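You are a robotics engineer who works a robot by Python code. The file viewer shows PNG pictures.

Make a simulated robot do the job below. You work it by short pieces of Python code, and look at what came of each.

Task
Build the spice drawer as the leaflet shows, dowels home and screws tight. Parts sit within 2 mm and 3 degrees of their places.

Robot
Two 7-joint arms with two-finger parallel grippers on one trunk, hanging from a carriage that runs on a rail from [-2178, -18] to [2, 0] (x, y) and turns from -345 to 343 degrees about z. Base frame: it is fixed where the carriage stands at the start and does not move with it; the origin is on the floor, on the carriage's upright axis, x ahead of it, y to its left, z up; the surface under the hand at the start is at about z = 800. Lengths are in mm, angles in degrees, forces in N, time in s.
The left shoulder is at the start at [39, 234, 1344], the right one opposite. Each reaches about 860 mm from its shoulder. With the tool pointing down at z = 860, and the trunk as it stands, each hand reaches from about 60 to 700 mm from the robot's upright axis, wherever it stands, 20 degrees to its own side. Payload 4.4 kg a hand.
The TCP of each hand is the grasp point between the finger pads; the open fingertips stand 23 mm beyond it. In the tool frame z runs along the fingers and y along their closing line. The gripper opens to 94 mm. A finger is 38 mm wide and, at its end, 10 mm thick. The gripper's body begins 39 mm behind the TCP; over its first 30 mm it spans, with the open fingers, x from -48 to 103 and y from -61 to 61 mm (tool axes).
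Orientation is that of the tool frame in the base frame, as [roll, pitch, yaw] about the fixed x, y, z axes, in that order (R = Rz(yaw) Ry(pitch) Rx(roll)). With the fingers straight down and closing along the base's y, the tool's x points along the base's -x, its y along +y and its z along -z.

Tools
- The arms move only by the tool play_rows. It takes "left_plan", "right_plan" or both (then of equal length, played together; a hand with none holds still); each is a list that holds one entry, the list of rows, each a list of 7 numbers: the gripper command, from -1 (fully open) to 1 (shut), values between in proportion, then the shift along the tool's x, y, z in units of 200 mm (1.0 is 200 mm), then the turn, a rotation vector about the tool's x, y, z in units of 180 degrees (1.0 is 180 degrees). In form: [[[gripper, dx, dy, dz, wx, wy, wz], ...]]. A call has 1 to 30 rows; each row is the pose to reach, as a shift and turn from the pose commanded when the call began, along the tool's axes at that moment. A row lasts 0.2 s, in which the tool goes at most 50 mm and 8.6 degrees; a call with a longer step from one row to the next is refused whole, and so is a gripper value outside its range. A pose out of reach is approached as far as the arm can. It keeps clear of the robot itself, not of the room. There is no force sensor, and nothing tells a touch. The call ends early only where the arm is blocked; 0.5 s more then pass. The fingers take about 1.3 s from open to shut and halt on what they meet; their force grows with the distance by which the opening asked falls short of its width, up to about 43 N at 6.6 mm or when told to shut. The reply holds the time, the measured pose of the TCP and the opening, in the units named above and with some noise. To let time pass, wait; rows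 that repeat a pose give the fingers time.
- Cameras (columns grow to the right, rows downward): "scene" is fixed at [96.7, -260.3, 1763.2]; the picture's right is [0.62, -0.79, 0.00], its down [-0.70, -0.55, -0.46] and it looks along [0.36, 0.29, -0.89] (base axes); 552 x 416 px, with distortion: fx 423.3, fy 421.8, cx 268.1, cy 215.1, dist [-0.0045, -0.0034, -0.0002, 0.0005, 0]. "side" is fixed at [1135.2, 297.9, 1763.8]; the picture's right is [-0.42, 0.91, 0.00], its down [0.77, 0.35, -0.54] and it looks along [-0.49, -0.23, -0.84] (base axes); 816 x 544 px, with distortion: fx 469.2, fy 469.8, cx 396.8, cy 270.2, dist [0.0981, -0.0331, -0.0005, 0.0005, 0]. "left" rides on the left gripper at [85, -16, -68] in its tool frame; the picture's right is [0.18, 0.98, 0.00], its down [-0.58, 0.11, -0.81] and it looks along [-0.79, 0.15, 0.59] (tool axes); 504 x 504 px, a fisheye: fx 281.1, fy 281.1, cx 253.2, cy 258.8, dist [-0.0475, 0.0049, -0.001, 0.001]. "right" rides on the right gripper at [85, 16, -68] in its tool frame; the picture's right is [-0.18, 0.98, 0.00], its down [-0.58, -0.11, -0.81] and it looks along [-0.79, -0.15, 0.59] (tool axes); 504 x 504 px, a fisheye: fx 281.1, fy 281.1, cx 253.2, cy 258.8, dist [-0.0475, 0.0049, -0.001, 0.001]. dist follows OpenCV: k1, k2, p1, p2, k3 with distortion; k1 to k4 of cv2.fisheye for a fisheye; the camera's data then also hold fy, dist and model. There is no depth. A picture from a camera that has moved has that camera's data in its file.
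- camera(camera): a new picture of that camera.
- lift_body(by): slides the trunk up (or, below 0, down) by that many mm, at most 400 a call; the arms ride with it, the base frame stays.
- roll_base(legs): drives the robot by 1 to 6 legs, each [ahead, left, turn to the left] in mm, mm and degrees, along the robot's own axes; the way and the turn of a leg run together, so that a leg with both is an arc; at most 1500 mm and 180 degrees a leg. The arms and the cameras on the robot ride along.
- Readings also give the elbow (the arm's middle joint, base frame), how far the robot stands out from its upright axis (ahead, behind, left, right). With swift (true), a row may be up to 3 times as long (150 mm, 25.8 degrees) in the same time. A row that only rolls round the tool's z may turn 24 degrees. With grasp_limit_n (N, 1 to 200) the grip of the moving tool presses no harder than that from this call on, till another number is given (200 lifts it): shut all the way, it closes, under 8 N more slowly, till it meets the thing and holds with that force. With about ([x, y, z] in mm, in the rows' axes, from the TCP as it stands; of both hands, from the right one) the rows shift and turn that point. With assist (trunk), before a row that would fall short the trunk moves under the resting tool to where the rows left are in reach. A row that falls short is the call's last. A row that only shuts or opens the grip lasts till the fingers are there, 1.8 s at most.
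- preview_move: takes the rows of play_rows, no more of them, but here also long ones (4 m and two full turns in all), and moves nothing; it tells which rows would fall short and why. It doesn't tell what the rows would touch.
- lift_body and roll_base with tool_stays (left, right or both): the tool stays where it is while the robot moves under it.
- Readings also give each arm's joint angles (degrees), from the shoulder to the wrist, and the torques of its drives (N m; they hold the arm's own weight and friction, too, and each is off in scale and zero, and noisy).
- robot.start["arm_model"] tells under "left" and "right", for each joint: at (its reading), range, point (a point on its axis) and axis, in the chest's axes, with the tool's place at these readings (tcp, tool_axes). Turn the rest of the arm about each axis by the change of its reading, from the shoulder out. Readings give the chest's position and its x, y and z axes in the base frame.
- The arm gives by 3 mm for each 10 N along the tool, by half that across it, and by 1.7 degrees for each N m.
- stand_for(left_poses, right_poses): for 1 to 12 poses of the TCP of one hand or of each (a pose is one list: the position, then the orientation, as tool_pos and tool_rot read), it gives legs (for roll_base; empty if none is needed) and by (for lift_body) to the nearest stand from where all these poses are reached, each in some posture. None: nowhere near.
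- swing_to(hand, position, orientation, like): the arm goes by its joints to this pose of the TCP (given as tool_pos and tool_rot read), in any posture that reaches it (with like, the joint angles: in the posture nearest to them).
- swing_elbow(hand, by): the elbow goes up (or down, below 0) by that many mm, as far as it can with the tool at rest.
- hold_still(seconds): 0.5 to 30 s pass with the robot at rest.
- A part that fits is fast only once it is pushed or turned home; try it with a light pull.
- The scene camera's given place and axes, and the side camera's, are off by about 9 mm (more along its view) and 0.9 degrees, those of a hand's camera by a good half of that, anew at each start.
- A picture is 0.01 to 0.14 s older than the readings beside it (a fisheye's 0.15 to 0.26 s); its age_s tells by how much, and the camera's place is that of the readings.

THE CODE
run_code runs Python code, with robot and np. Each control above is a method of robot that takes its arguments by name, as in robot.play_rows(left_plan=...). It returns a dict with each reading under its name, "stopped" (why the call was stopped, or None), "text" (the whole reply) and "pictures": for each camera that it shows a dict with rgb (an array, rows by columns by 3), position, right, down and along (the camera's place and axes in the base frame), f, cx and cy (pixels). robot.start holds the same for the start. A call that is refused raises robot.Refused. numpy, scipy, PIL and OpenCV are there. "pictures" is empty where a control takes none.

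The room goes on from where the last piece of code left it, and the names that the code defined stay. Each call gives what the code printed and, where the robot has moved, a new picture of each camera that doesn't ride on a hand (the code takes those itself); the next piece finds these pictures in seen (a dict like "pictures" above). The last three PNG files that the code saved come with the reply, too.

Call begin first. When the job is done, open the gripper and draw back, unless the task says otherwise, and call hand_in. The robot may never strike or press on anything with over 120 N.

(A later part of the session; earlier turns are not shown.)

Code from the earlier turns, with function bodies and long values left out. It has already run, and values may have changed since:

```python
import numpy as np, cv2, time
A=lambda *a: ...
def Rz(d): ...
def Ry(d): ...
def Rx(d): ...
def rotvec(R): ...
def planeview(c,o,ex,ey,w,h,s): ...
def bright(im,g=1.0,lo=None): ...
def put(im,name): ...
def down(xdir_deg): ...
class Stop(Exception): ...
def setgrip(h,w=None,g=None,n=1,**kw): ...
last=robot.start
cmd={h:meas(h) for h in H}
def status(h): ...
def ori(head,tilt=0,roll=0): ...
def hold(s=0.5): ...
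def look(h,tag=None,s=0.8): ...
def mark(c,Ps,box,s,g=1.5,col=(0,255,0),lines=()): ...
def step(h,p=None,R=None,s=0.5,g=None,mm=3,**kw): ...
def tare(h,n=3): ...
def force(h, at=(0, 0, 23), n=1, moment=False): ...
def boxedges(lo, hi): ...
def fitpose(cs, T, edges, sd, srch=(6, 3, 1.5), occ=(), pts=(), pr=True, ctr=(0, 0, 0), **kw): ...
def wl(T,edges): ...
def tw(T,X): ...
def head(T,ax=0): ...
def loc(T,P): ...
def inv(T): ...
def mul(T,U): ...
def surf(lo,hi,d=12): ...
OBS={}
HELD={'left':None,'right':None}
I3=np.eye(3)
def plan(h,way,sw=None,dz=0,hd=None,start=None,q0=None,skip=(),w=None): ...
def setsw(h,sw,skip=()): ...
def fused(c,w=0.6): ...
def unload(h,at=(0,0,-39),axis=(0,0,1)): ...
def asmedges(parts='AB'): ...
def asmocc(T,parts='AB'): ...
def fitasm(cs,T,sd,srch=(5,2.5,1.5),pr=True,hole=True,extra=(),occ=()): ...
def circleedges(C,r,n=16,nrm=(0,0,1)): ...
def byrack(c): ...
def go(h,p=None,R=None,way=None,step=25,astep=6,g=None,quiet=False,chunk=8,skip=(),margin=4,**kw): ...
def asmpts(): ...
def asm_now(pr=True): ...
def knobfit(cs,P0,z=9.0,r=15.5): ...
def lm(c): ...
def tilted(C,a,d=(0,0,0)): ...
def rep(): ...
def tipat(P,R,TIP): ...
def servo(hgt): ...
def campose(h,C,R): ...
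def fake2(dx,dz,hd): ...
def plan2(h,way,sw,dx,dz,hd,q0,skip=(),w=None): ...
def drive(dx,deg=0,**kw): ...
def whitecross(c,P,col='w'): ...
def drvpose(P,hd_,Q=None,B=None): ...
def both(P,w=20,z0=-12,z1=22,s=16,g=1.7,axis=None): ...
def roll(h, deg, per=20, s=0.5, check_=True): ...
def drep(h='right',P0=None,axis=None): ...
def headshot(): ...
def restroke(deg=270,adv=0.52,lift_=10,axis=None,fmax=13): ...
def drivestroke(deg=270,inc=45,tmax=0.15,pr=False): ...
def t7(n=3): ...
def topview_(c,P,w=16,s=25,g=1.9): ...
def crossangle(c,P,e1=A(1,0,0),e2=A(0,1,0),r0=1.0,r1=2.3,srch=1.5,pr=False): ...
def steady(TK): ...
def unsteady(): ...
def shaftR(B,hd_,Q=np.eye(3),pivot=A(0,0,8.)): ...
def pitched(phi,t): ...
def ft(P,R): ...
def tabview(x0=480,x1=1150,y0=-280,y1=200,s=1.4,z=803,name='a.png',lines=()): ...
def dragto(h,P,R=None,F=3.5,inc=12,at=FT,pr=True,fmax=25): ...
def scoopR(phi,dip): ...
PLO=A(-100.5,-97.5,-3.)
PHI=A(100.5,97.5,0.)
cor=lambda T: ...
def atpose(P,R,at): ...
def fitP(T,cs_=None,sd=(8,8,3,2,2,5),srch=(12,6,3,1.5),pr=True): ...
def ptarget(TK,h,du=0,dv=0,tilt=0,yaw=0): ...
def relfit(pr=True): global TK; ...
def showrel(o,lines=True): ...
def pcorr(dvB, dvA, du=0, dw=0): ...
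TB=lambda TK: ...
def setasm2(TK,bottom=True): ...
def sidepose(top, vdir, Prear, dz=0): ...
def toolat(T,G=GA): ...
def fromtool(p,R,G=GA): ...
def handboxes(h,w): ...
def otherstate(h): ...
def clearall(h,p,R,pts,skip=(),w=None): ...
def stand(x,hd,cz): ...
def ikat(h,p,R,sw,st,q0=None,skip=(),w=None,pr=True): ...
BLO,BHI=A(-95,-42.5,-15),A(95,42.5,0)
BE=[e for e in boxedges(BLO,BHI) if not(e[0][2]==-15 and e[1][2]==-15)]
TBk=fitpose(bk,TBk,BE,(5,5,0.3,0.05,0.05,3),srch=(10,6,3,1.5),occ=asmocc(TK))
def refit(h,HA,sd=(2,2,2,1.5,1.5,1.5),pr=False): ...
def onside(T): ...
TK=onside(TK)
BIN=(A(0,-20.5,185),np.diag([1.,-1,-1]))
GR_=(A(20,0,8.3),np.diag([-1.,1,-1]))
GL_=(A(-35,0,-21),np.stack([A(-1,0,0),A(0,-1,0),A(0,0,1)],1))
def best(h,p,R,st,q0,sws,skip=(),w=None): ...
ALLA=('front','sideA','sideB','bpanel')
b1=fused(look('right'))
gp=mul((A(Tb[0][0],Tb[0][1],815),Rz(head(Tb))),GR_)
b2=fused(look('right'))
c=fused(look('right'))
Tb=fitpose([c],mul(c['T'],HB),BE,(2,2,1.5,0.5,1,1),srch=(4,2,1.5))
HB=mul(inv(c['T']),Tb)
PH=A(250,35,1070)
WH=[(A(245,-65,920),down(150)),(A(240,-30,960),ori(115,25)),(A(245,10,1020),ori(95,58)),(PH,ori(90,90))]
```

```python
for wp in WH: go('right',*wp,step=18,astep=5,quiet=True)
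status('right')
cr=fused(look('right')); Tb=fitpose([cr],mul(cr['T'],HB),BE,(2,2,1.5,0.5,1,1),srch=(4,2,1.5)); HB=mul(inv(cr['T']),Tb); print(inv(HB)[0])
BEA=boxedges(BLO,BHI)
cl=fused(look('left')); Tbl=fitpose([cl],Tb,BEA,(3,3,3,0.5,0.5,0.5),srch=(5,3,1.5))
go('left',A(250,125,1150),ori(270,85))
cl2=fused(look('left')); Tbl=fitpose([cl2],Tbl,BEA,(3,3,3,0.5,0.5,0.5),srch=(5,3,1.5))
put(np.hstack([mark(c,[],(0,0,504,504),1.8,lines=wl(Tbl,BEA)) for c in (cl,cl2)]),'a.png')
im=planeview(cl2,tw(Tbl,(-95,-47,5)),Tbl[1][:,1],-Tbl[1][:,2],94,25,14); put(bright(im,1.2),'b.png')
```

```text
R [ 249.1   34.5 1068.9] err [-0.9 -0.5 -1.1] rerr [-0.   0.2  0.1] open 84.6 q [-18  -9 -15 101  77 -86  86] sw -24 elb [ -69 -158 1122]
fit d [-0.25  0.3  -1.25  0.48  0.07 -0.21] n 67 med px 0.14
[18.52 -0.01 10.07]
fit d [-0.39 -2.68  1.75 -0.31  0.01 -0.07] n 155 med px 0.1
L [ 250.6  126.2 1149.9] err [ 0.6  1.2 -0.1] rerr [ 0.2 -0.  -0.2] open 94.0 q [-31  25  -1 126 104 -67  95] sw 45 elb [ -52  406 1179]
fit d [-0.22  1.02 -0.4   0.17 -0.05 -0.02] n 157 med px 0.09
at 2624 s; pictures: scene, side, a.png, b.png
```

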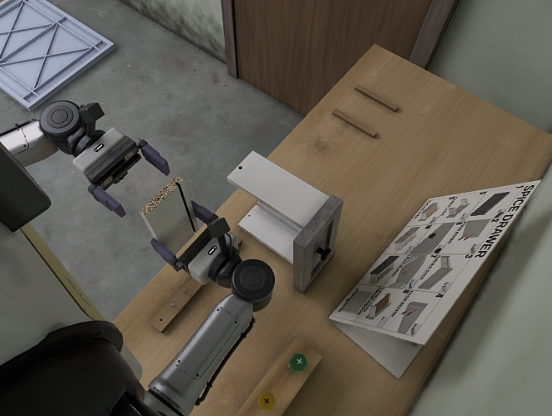

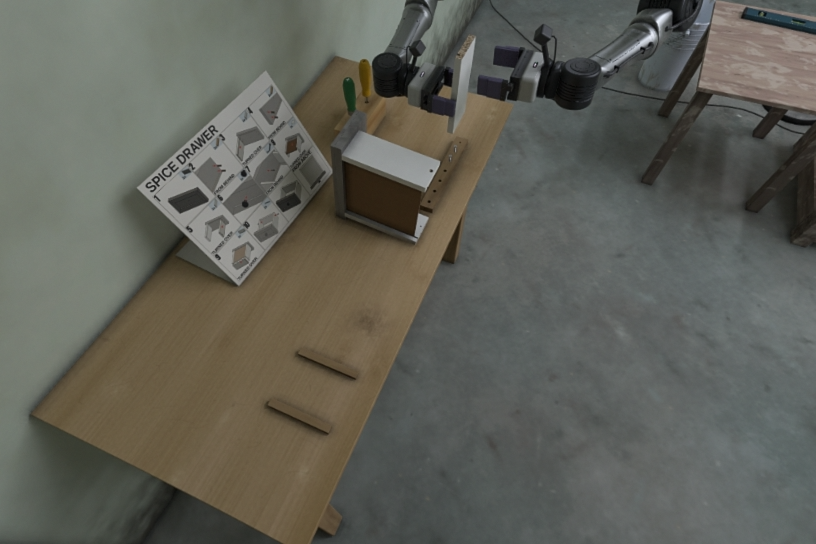

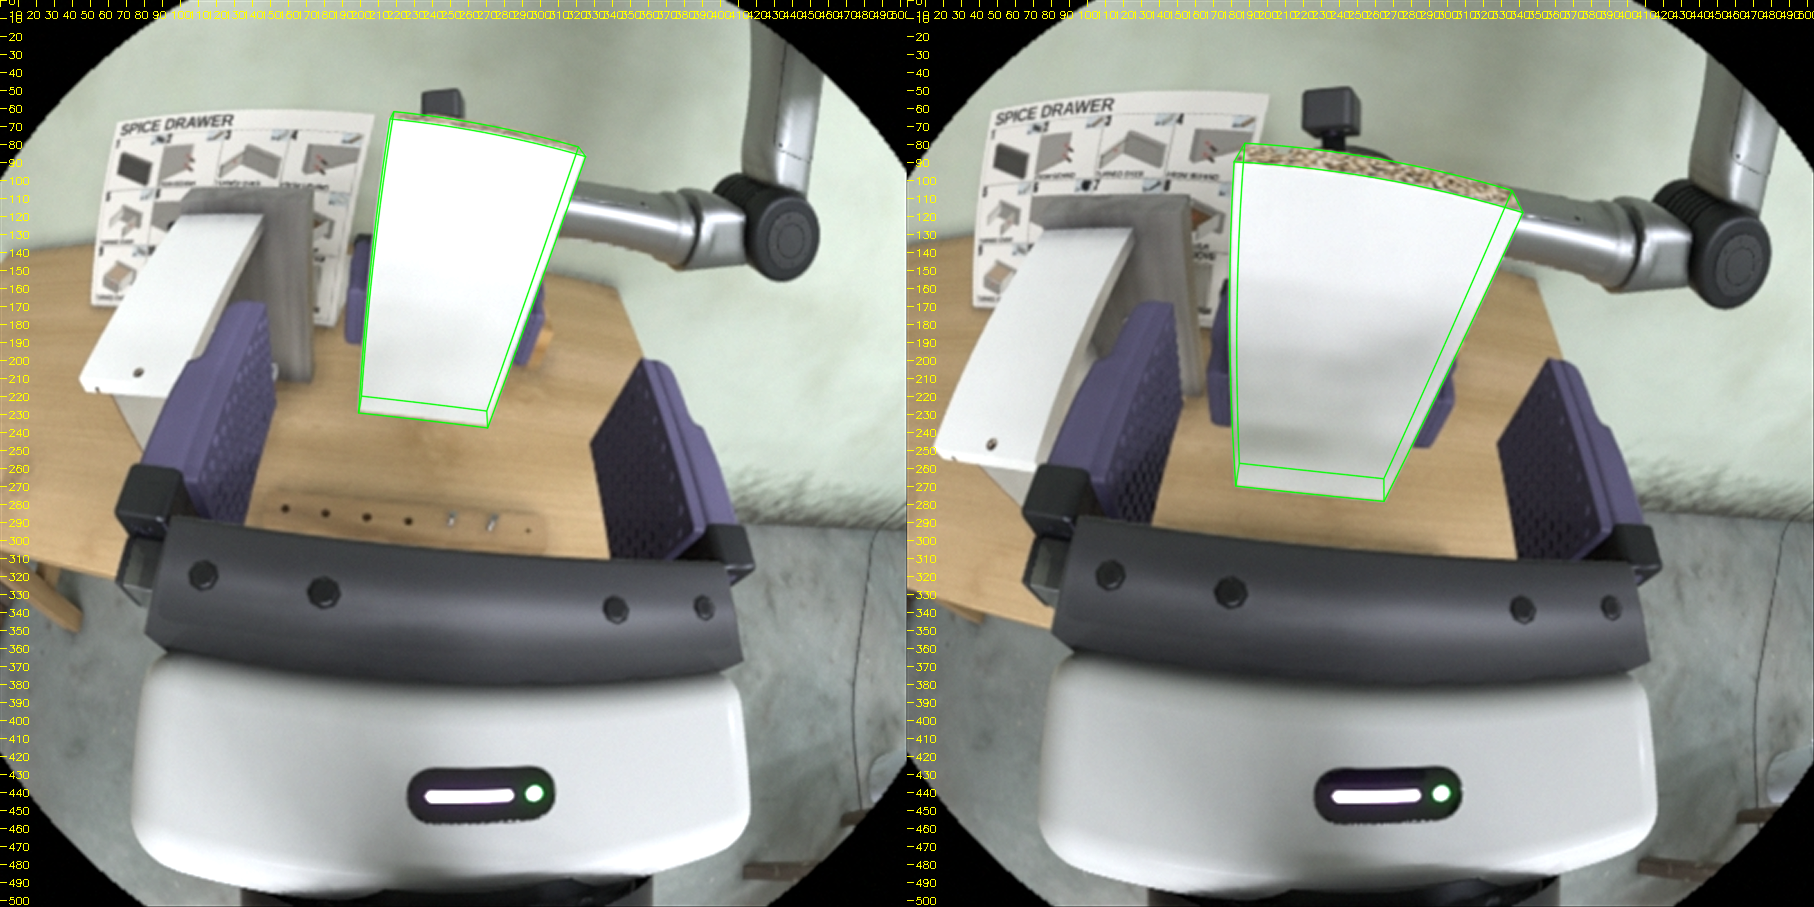

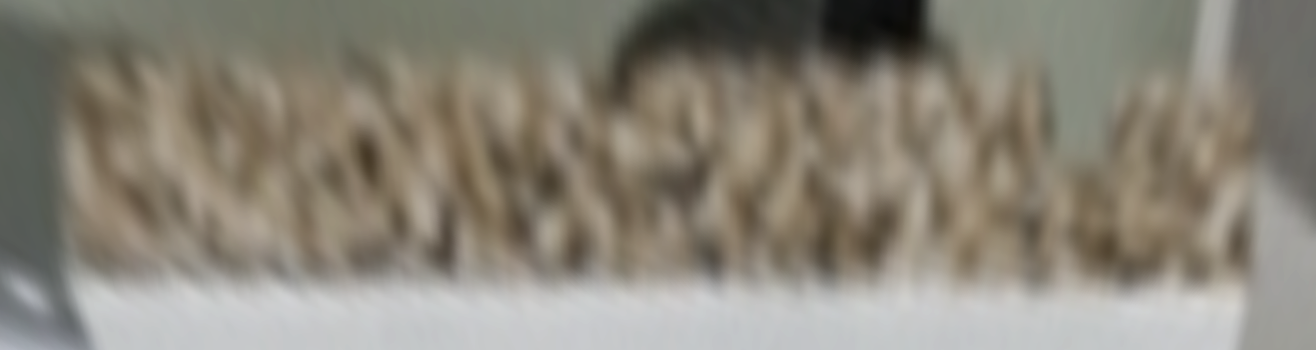

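```python
go('left',A(250,125,1200),ori(270,85))
go('left',A(245,75,1222),ori(270,80),skip=())
cl3=fused(look('left')); T3=fitpose([cl3],Tbl,BEA,(2,2,2,0.3,0.3,0.3),srch=(5,3,1.5))
im=planeview(cl3,tw(T3,(-95,-47,5)),T3[1][:,1],-T3[1][:,2],94,25,14); im=bright(im,1.2).copy(); cv2.circle(im,(553,175),42,(0,255,0),1); put(im,'b.png')
put(mark(cl3,[],(0,0,504,504),1.8,lines=wl(T3,BEA)),'a.png')
```

```text
L [ 250.7  125.  1199.1] err [ 0.7  0.  -0.9] rerr [ 0.1 -0.  -0.2] open 94.0 q [-31  27   2 134 104 -66 104] sw 45 elb [ -46  417 1183]
L [ 243.3   74.7 1222. ] err [-1.7 -0.3  0. ] rerr [-0.2  0.1  0.2] open 94.0 q [-26  26  -7 141  88 -62 118] sw 35 elb [ -24  399 1164]
fit d [ 0.68  0.46 -0.63  0.08 -0.01  0.16] n 81 med px 0.13
at 2627 s; pictures: scene, side, b.png, a.png
```

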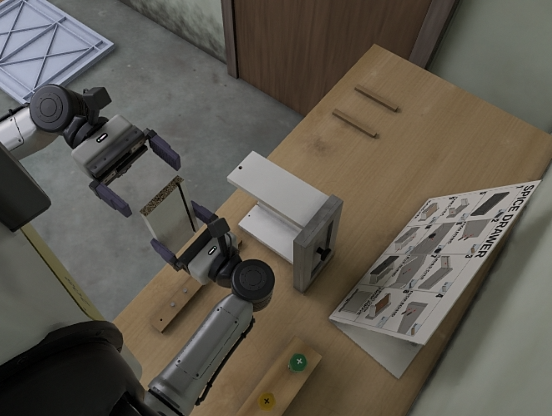

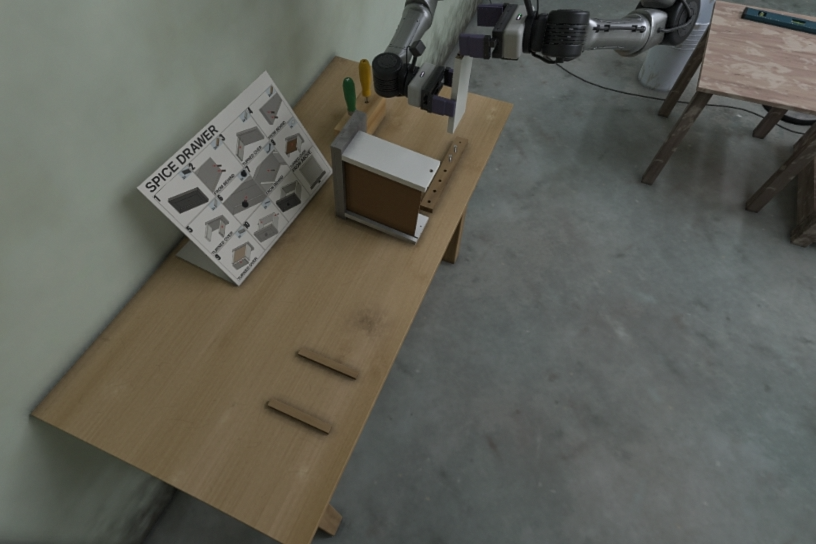

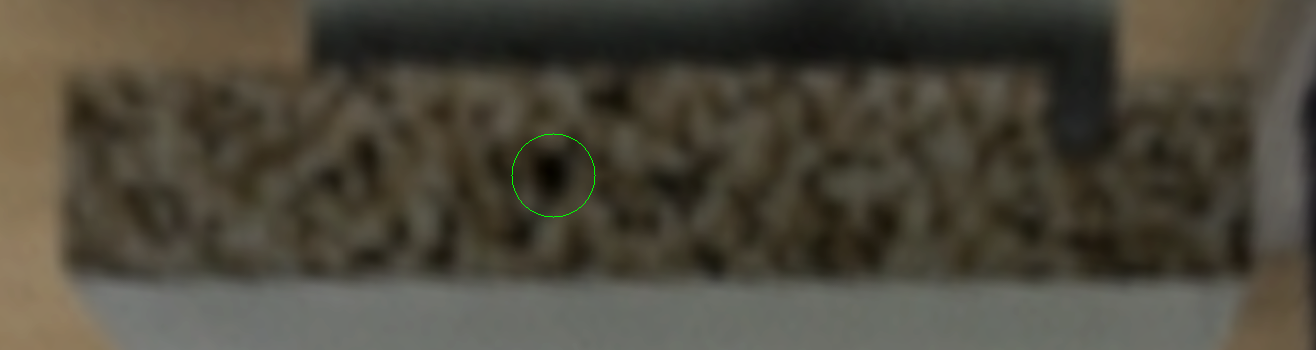

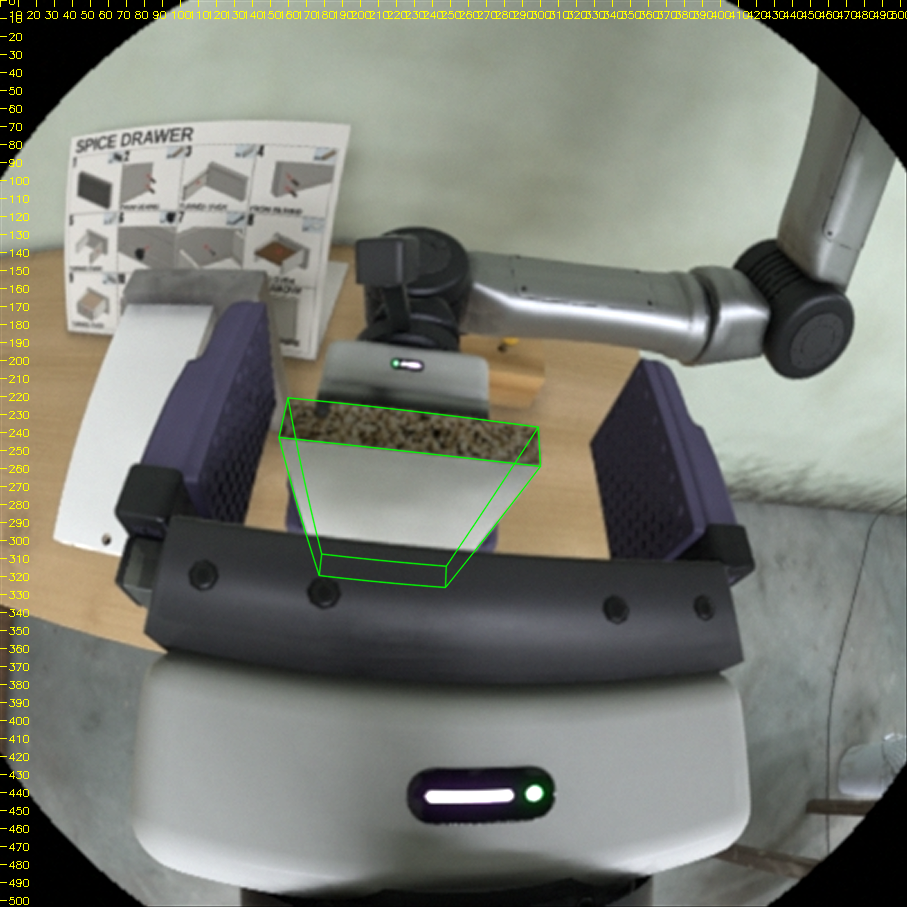

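```python
GL_=(A(-35,0,-18),GL_[1])
OBS['back']=(Tbl,BLO,BHI); keepH=HELD['right']
go('left',A(250,125,1205),ori(270,88),skip=())
gl=mul(Tbl,GL_)
go('left',gl[0]+gl[1]@A(0,0,-45),gl[1],step=15)
cl=fused(look('left')); Tbl=fitpose([cl],Tbl,BEA,(2,2,2,0.4,0.4,0.4),srch=(5,3,1.5)); print(loc(Tbl,cl['T'][0]),rotvec(Tbl[1].T@cl['T'][1]@GL_[1].T))
gl=mul(Tbl,GL_)
tare('left'); tare('right')
go('left',gl[0],gl[1],step=8,skip=('back',))
cl=fused(look('left')); Tbl=fitpose([cl],Tbl,BEA,(2,2,2,0.4,0.4,0.4),srch=(5,3,1.5)); print(loc(Tbl,cl['T'][0]),rotvec(Tbl[1].T@cl['T'][1]@GL_[1].T))
print(force('left'),force('right'))
put(mark(cl,[],(0,0,504,504),1.8,lines=wl(Tbl,BEA)),'a.png')
```

```text
L [ 251.7  124.4 1203.1] err [ 1.7 -0.6 -1.9] rerr [-0.2 -0.1 -0. ] open 94.0 q [-31  27   2 134 108 -65 101] sw 45 elb [ -49  416 1183]
L [ 249.9  105.5 1123.7] err [ 0.4 -0.6 -1.4] rerr [ 0.1 -0.2 -0. ] open 94.0 q [-29  21  -4 120 107 -68  88] sw 38 elb [ -56  376 1166]
fit d [ 0.83 -0.33  0.43  0.02 -0.06  0.07] n 155 med px 0.11
[-34.19  -0.84 -63.19] [0.11 0.08 0.05]
L [ 250.9   60.7 1124.2] err [ 0.6 -0.1 -1.2] rerr [ 0.  -0.1 -0.1] open 94.0 q [-27  18 -10 120 101 -65  91] sw 26 elb [ -44  356 1152]
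fit d [-0.76  0.5   0.17 -0.01  0.04  0.32] n 69 med px 0.13
[-34.54   1.04 -17.73] [0.43 0.08 0.08]
[ 0.06 -0.18  0.25] [-0.01  0.28 -0.24]
at 2636 s; pictures: scene, side, a.png
```

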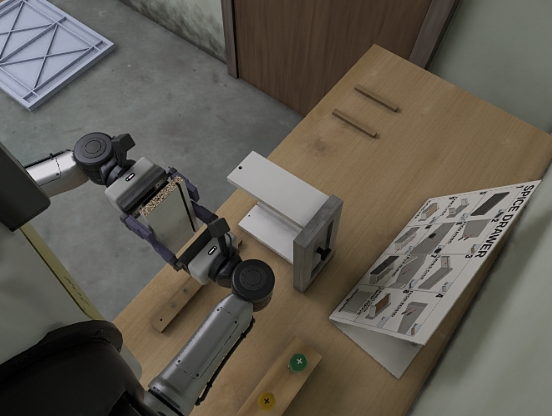

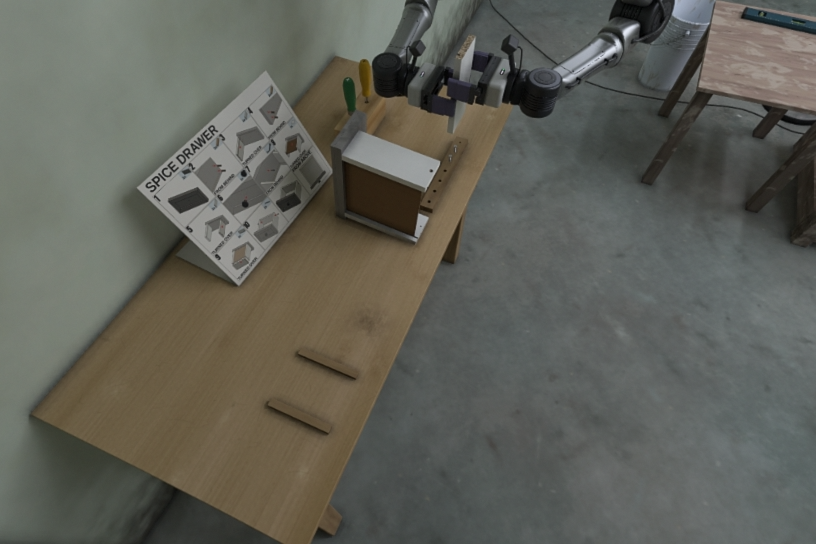

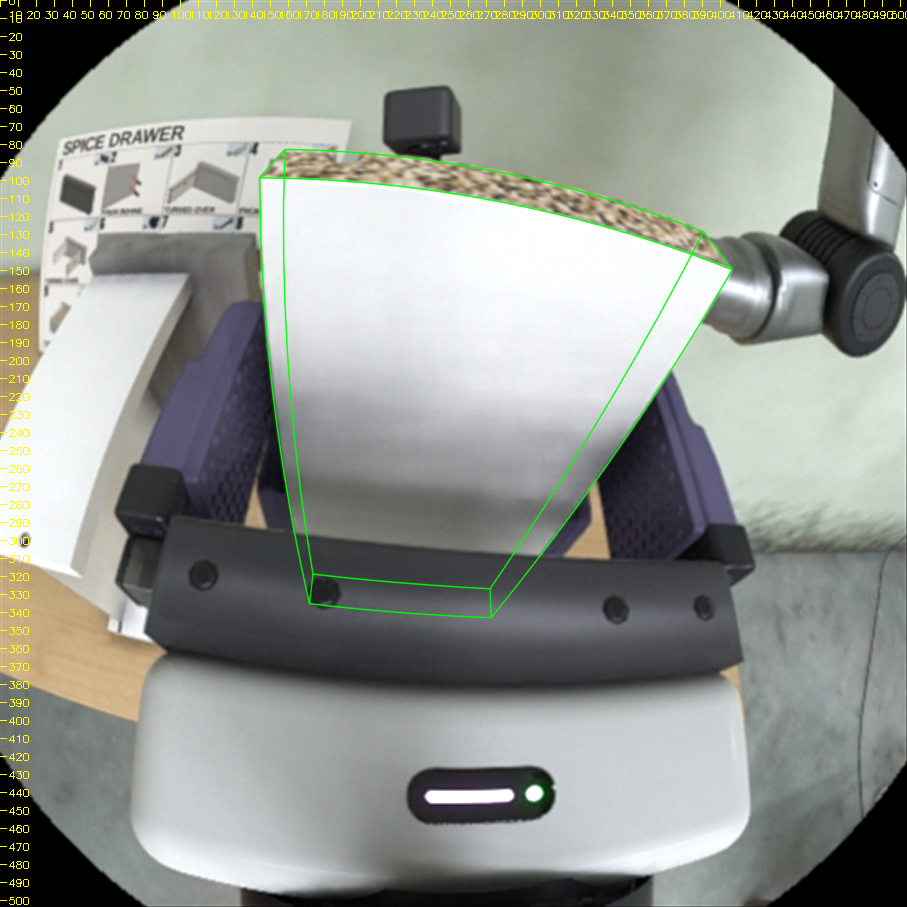

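```python
step('left',cmd['left'][0]+A(-0.8,0,0))
setgrip('left',g=1); hold(0.5); print(force('left',n=2,moment=True,at=(0,0,10)).round(2),force('right',n=2))
assert 82<last['left_opening']<86
setgrip('right',g=-1); hold(0.5); HELD['right']=None
go('right',cmd['right'][0]+A(0,-50,0),step=10,skip=('back',))
cl=fused(look('left')); Tbl=fitpose([cl],Tbl,BEA,(2,2,2,1,1,1),srch=(5,3,1.5)); HB=mul(inv(cl['T']),Tbl); print(inv(HB)[0],rotvec(inv(HB)[1]@GL_[1].T))
cr=fused(look('right')); Tbr=fitpose([cr],Tbl,BEA,(3,3,3,1,1,1),srch=(5,3,1.5))
print(force('left',n=2))
put(np.hstack([mark(cl,[],(0,0,504,504),1.8,lines=wl(Tbl,BEA)),mark(cr,[],(0,0,504,504),1.8,lines=wl(Tbr,BEA))]),'a.png')
```

```text
L [ 250.4   61.4 1123. ] err [ 0.9  0.6 -2.4] rerr [ 0.1 -0.1 -0.1] open 84.5 q [-27  18 -10 120 101 -65  91] sw 26 elb [ -49  355 1154]
[ 0.65 -0.17 -1.39 -0.09  0.   -0.08] [-0.3   0.59  1.2 ]
R [ 249.    34.4 1069. ] err [-1.  -0.6 -1. ] rerr [0.  0.1 0.2] open 93.8 q [-18  -9 -15 100  77 -86  85] sw -24 elb [ -70 -158 1128]
R [ 250.2  -14.8 1070.8] err [0.2 0.2 0.8] rerr [0.  0.1 0.1] open 93.8 q [-17  -5 -11 102  82 -89  86] sw -15 elb [ -73 -189 1122]
fit d [ 0.11 -0.37  0.01 -0.53  0.05 -0.03] n 66 med px 0.15
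[-34.47   0.31 -17.53] [0.38 0.62 0.15]
fit d [ 0.87  1.98 -1.19  0.57  0.04 -0.17] n 100 med px 0.13
[ 0.09  0.16 -1.31]
at 2644 s; pictures: scene, side, a.png
```

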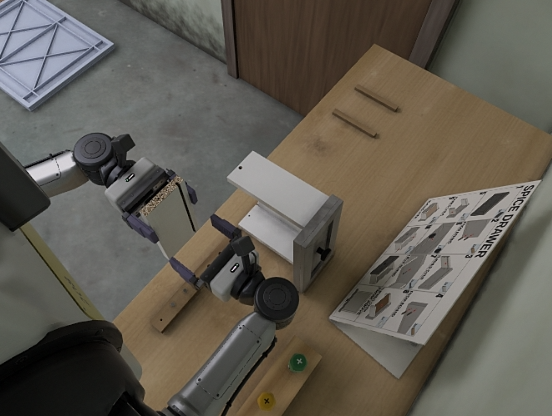

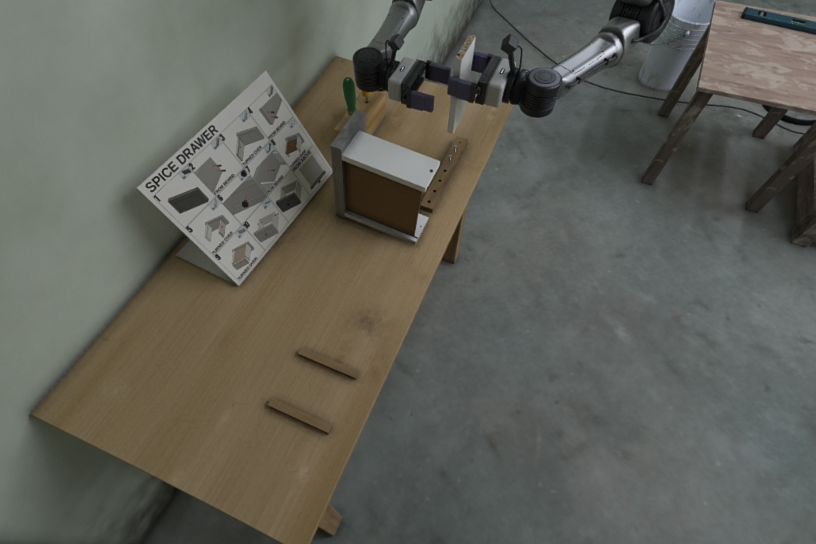

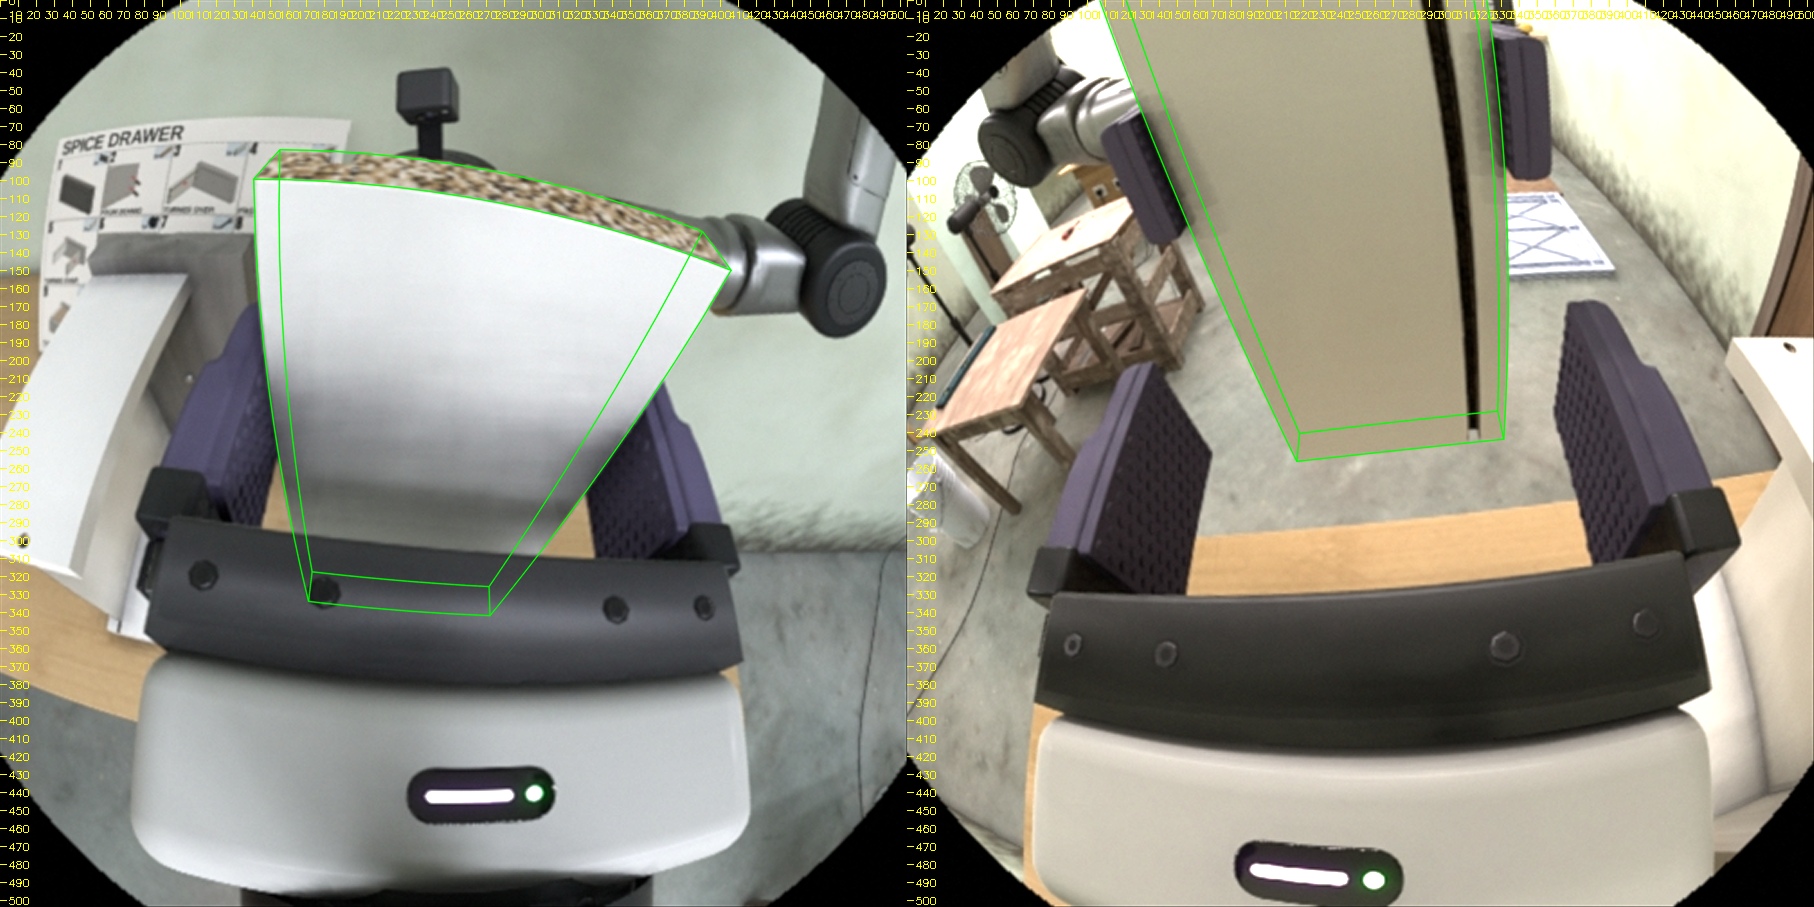

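```python
OBS.pop('back'); HB=(A(0,0,0),I3); GLm=(A(-34.5,0,-17.6),GL_[1]@Ry(0.0)); HB=inv(GLm)
HELD['left']=tw(HB,surf(BLO,BHI,15))
def backat(dw=0,du=0,dv=0,T=None): 
    T=T or TK; return mul(T,(BIN[0]+A(du,dv,dw),BIN[1]))
pre=mul(backat(45),GLm)
go('left',way=[(A(300,125,1120),ori(270,90)),(A(400,135,1040),ori(270,92))])
go('left',pre[0]+A(0,10,15),pre[1],step=15)
go('left',pre[0],pre[1],step=8)
WR=[(A(250,0,1010),ori(110,55)),(A(265,10,950),ori(145,20)),(A(300,20,900),down(172))]
plan('right',WR)
```

```text
L [ 398.1  135.9 1039.7] err [-1.9  0.9 -0.3] rerr [ 0.3 -0.1 -0.2] open 84.5 q [ -4  20  -6  84 114 -79  77] sw 33 elb [  92  348 1131]
L [449.6 123.  954.9] err [-0.3 -0.  -0.3] rerr [ 0.2 -0.1 -0.2] open 84.5 q [ 12  14  -8  48 114 -88  59] sw 27 elb [ 186  295 1132]
L [450.6 111.9 938.4] err [ 0.7 -1.1 -1.8] rerr [ 0.2 -0.   0.1] open 84.5 q [ 14  12  -9  41 113 -89  55] sw 25 elb [ 201  280 1137]
[('arm-front', 18), ('arm-green', 33), ('body-front', 34)] res 0 lim [ 49  12 110  41  85  11  85] q [ -2 -11 -37  80 -10 -85  39]
at 2650 s; pictures: scene, side
```

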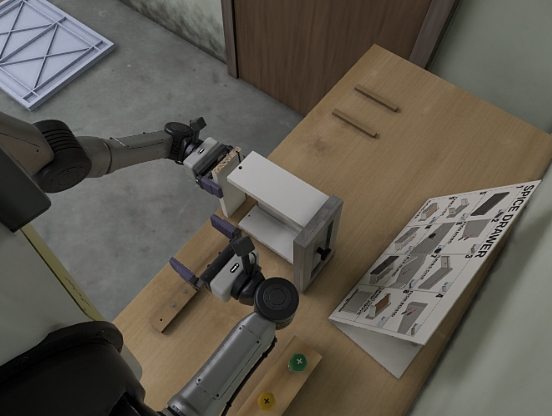

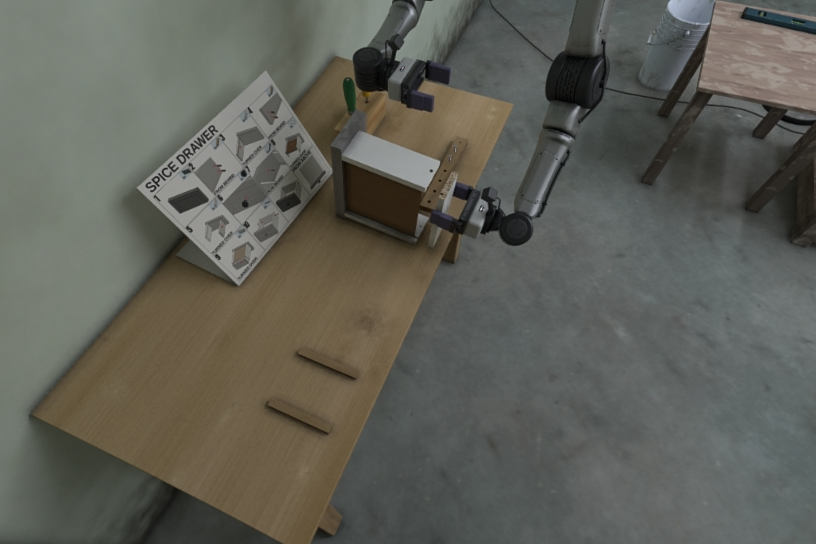

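```python
for wp in WR: go('right',*wp,step=18,astep=5,quiet=True)
status('right')
def relfit(c,Tb,TK_,sdb=(2,2,2,0.5,0.5,0.5),sdk=(2,2,2,0.3,0.3,0.5),srch=(4,2,1.5)):
    Tb=fitpose([c],Tb,BEA,sdb,srch=srch,occ=asmocc(TK_)+[(TB(TK_),PLO,PHI)],pr=False)
    Tk=TK_
    for s in srch: Tk=fitpose([c],Tk,asmedges(),sdk,srch=(s,),occ=asmocc(Tk)+[(TB(Tk),PLO,PHI),(Tb,BLO,BHI)],pr=False,ctr=(0,-20,190))
    return Tb,Tk
def relrep(Tb,Tk,tag=''):
    X=mul(inv(Tk),Tb); top=tw(X,(-95,0,0)); bot=tw(X,(95,0,0))
    print(tag,'top du %.2f dv %.2f dw %.2f | bot du %.2f dv %.2f dw %.2f | rot'%(top[0]+95,top[1]+20.5,top[2]-185,bot[0]-95,bot[1]+20.5,bot[2]-185),rotvec(X[1]@BIN[1].T).round(2))
def view2(save_=True,srch=(4,2,1.5)):
    cl=fused(look('left',s=0.5)); cr=fused(look('right',s=0))
    Tb0=mul(cl['T'],HB); a=relfit(cl,Tb0,TK,sdb=(0.5,0.5,0.5,0.2,0.2,0.2),srch=srch); relrep(*a,'L'); b=relfit(cr,Tb0,TK,srch=srch); relrep(*b,'R')
    if save_: put(np.hstack([mark(c,[],(0,0,504,504),1.9,g=1.0,lines=wl(t[0],BEA)+wl(t[1],asmedges())) for c,t in ((cl,a),(cr,b))]),'a.png')
    return cl,cr,a,b
cl,cr,a_,b_=view2()
```

```text
R [298.7  20.  900.1] err [-1.3  0.   0.1] rerr [-0.1  0.2  0.2] open 93.8 q [ 15   2 -67  80  15 -84  64] sw 22 elb [ 115 -242 1127]
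L top du 0.41 dv 1.45 dw 45.54 | bot du 0.40 dv 0.85 dw 46.95 | rot [-0.17 -0.43 -0.18]
R top du 0.33 dv 2.19 dw 44.97 | bot du 0.33 dv 1.51 dw 46.07 | rot [-0.24 -0.33 -0.21]
at 2658 s; pictures: scene, side, a.png
```

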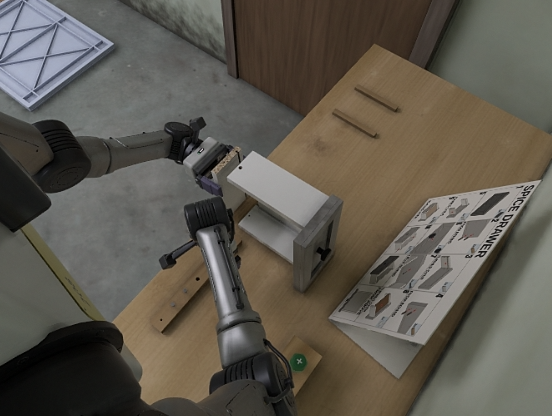

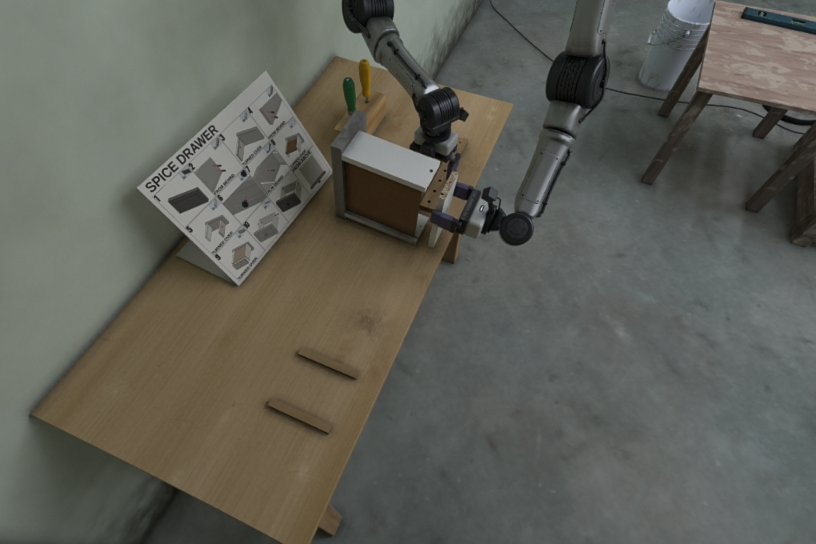

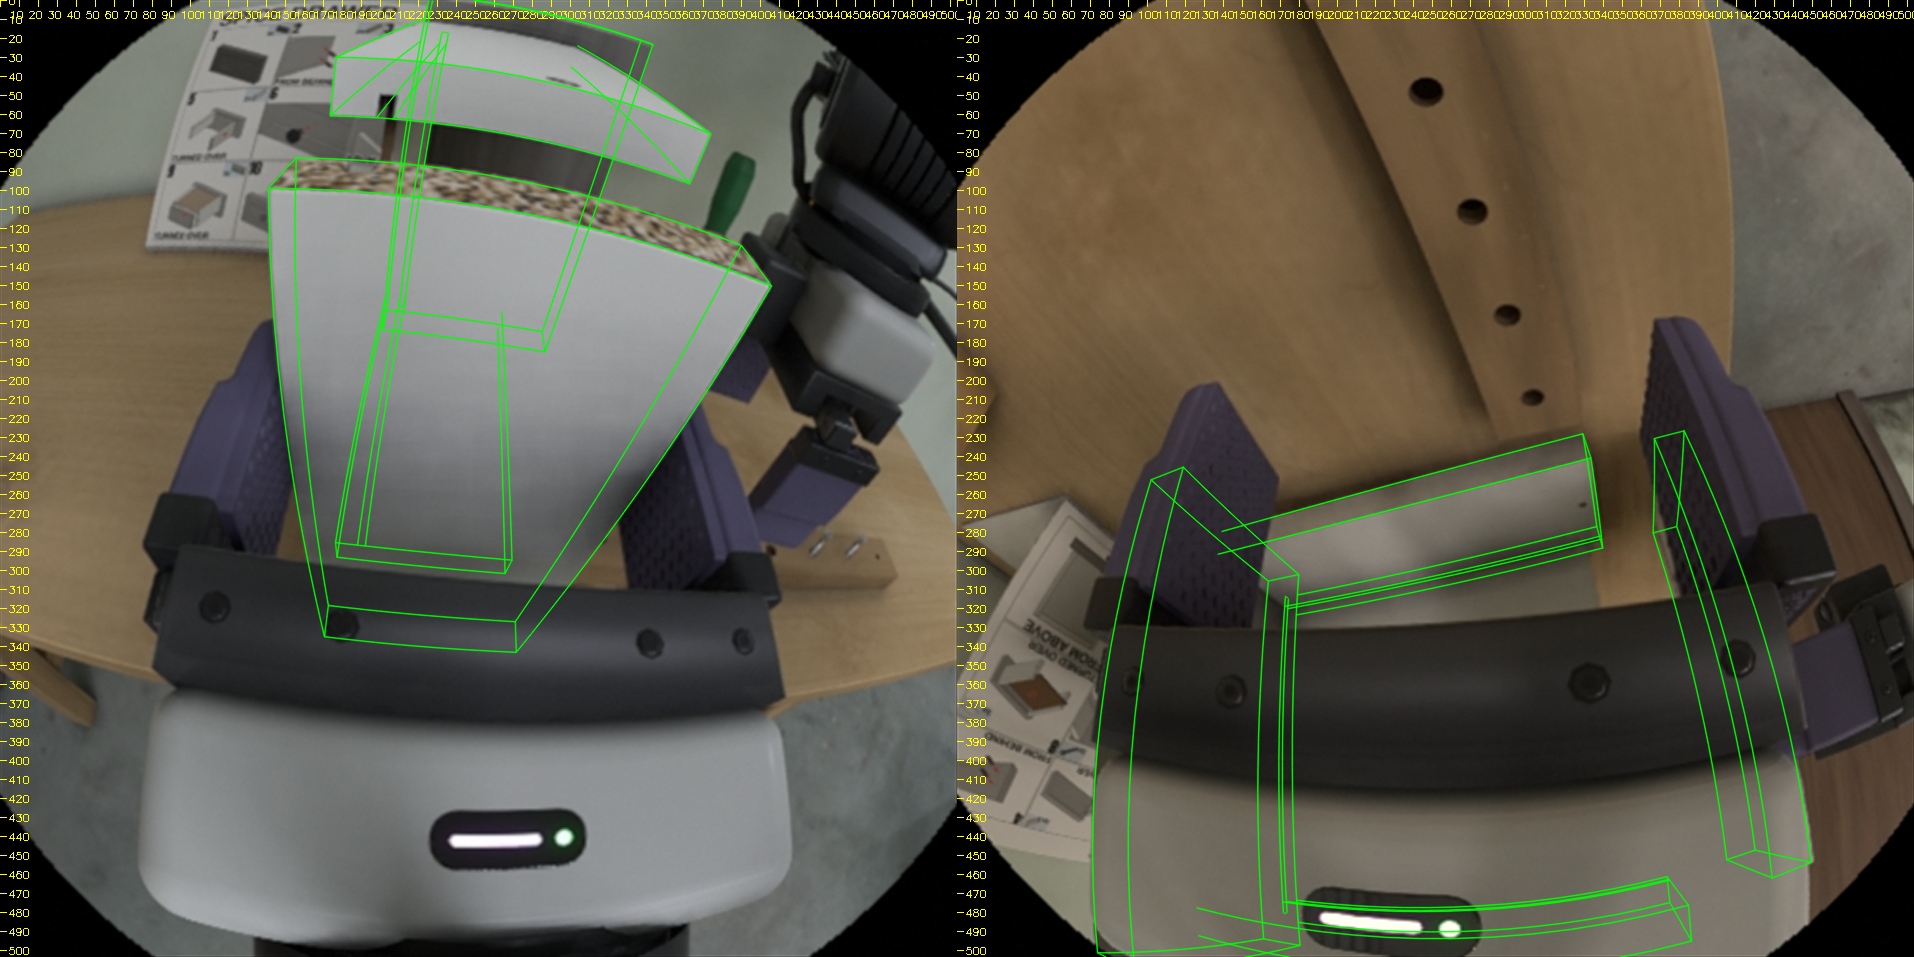

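```python
go('right',A(325,45,895),ori(180,-22))
def backcmd(du,dv,dwt,dwb,roll=0,yaw=0):
    # left tool pose for the back's top/bottom inner edges at dwt/dwb; du<0 is up
    ph=np.degrees(np.arcsin((dwt-dwb)/190.)); Rb=Rx(yaw)@Rz(roll)@Ry(ph)@BIN[1]
    Pb=A(95+du,-20.5+dv,185+dwb); return mul(mul(TK,(Pb-Rb@A(95,0,0),Rb)),GLm)
X=mul(inv(TK),mul(backcmd(0,0,22,18),HB)); print(tw(X,(-95,0,0)),tw(X,(95,0,0)))
go('left',*backcmd(-1.5,-1,24,20,roll=0.2,yaw=0.2),step=6,skip=ALLA+('table',))
cl,cr,a_,b_=view2()
```

```text
R [325.2  45.1 895.3] err [0.2 0.1 0.3] rerr [-0.4  0.1  0.3] open 93.8 q [ 16   2 -75  78  -5 -72  68] sw 24 elb [ 115 -233 1125]
[-94.96 -20.5  207.  ] [ 95.  -20.5 203. ]
L [450.9  90.8 941.7] err [-0.6 -0.1 -1.4] rerr [ 0.1 -0.1  0.3] open 84.5 q [ 15  10  -9  41 113 -88  55] sw 22 elb [ 206  270 1137]
L top du -0.05 dv -0.85 dw 24.22 | bot du -0.09 dv -0.58 dw 20.42 | rot [-0.12  1.15  0.08]
R top du -2.36 dv 0.20 dw 26.59 | bot du -2.43 dv -0.27 dw 21.47 | rot [ 0.28  1.54 -0.14]
at 2661 s; pictures: scene, side, a.png
```

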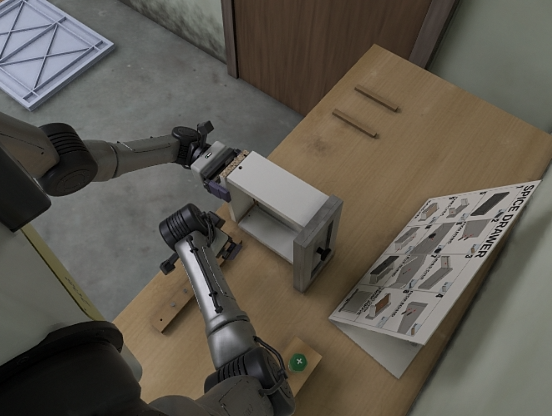

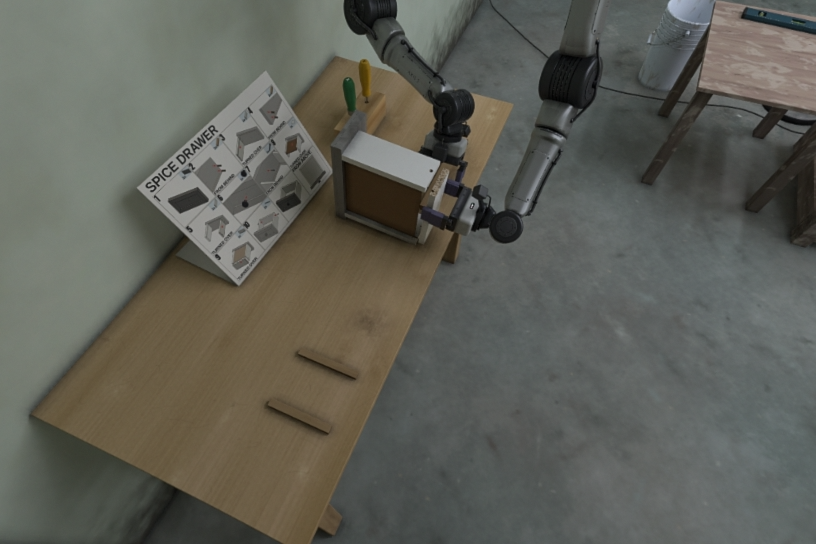

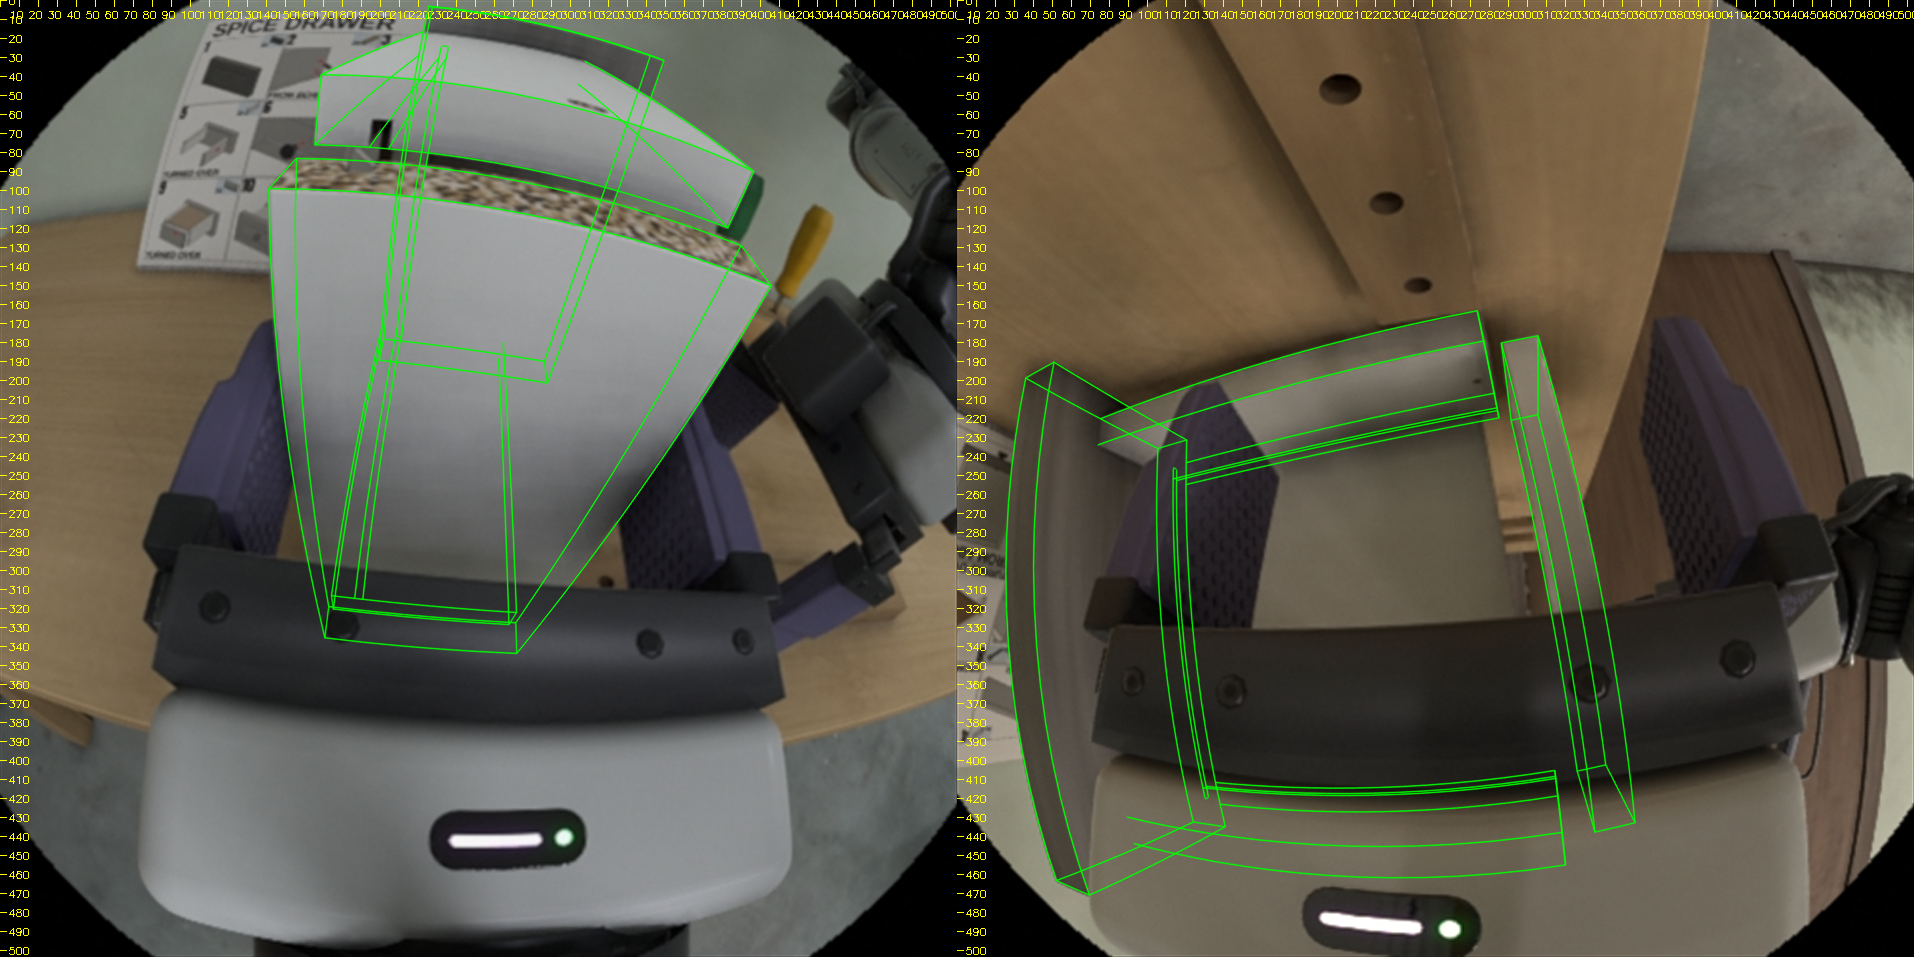

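```python
AT=HB[0]+HB[1]@A(95,0,0)   # lower inner edge in the tool frame
def wr(h='left',at=(0,0,10),n=2):
    w=force(h,moment=True,at=at,n=n); return np.r_[TK[1].T@w[:3],TK[1].T@w[3:]]
BP=dict(du=-4,dv=-0.5,dwt=23,dwb=19,roll=0.15,yaw=0.2)
def bset(s=0.5,**k):
    BP.update(k); return step('left',*backcmd(**BP),s=s,mm=2)
bset(); tare('left')
for d in (16,14,12):
    bset(dwb=d,dwt=max(d+4,19)); print(d,wr().round(2))
for du in np.arange(-3.3,3,0.7):
    e,w=bset(du=du); f=wr(); print(round(du,1),(TK[1].T@e).round(1),f.round(2))
    if f[0]<-1.5: break
cl,cr,a_,b_=view2()
```

```text
16 [ 0.73 -0.4  -0.32  0.06  0.12 -0.03]
14 [-2.45  2.36 -0.67 -0.42 -0.45  0.03]
12 [-0.12 -0.18  0.02  0.04 -0.02 -0.03]
-3.3 [ 0.3 -1.7  0.4] [-0.26  0.15  0.05 -0.02 -0.06  0.  ]
-2.6 [ 0.8 -0.2 -0.5] [-0.14  0.3   0.29 -0.04 -0.03 -0.  ]
-1.9 [0.7 0.1 0.7] [-0.51  0.44 -0.1  -0.09 -0.09  0.  ]
-1.2 [-0.   0.1  0.8] [ 0.24 -0.01 -0.09 -0.    0.03 -0.02]
-0.5 [ 1.1 -0.6  0. ] [-0.84  0.13  0.26 -0.06 -0.14 -0.05]
0.2 [ 0.4 -0.6  0. ] [ 0.34 -0.16  0.36  0.    0.07 -0.06]
0.9 [-0.2 -0.6  0.2] [-2.34 -1.53  1.17  0.25  0.25 -0.01]
L top du 1.24 dv -0.35 dw 18.98 | bot du 1.12 dv -0.14 dw 12.40 | rot [-0.27  1.99  0.07]
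R top du -0.91 dv 0.13 dw 21.42 | bot du -1.03 dv 0.24 dw 14.66 | rot [0.14 2.04 0.03]
at 2678 s; pictures: scene, side, a.png
```

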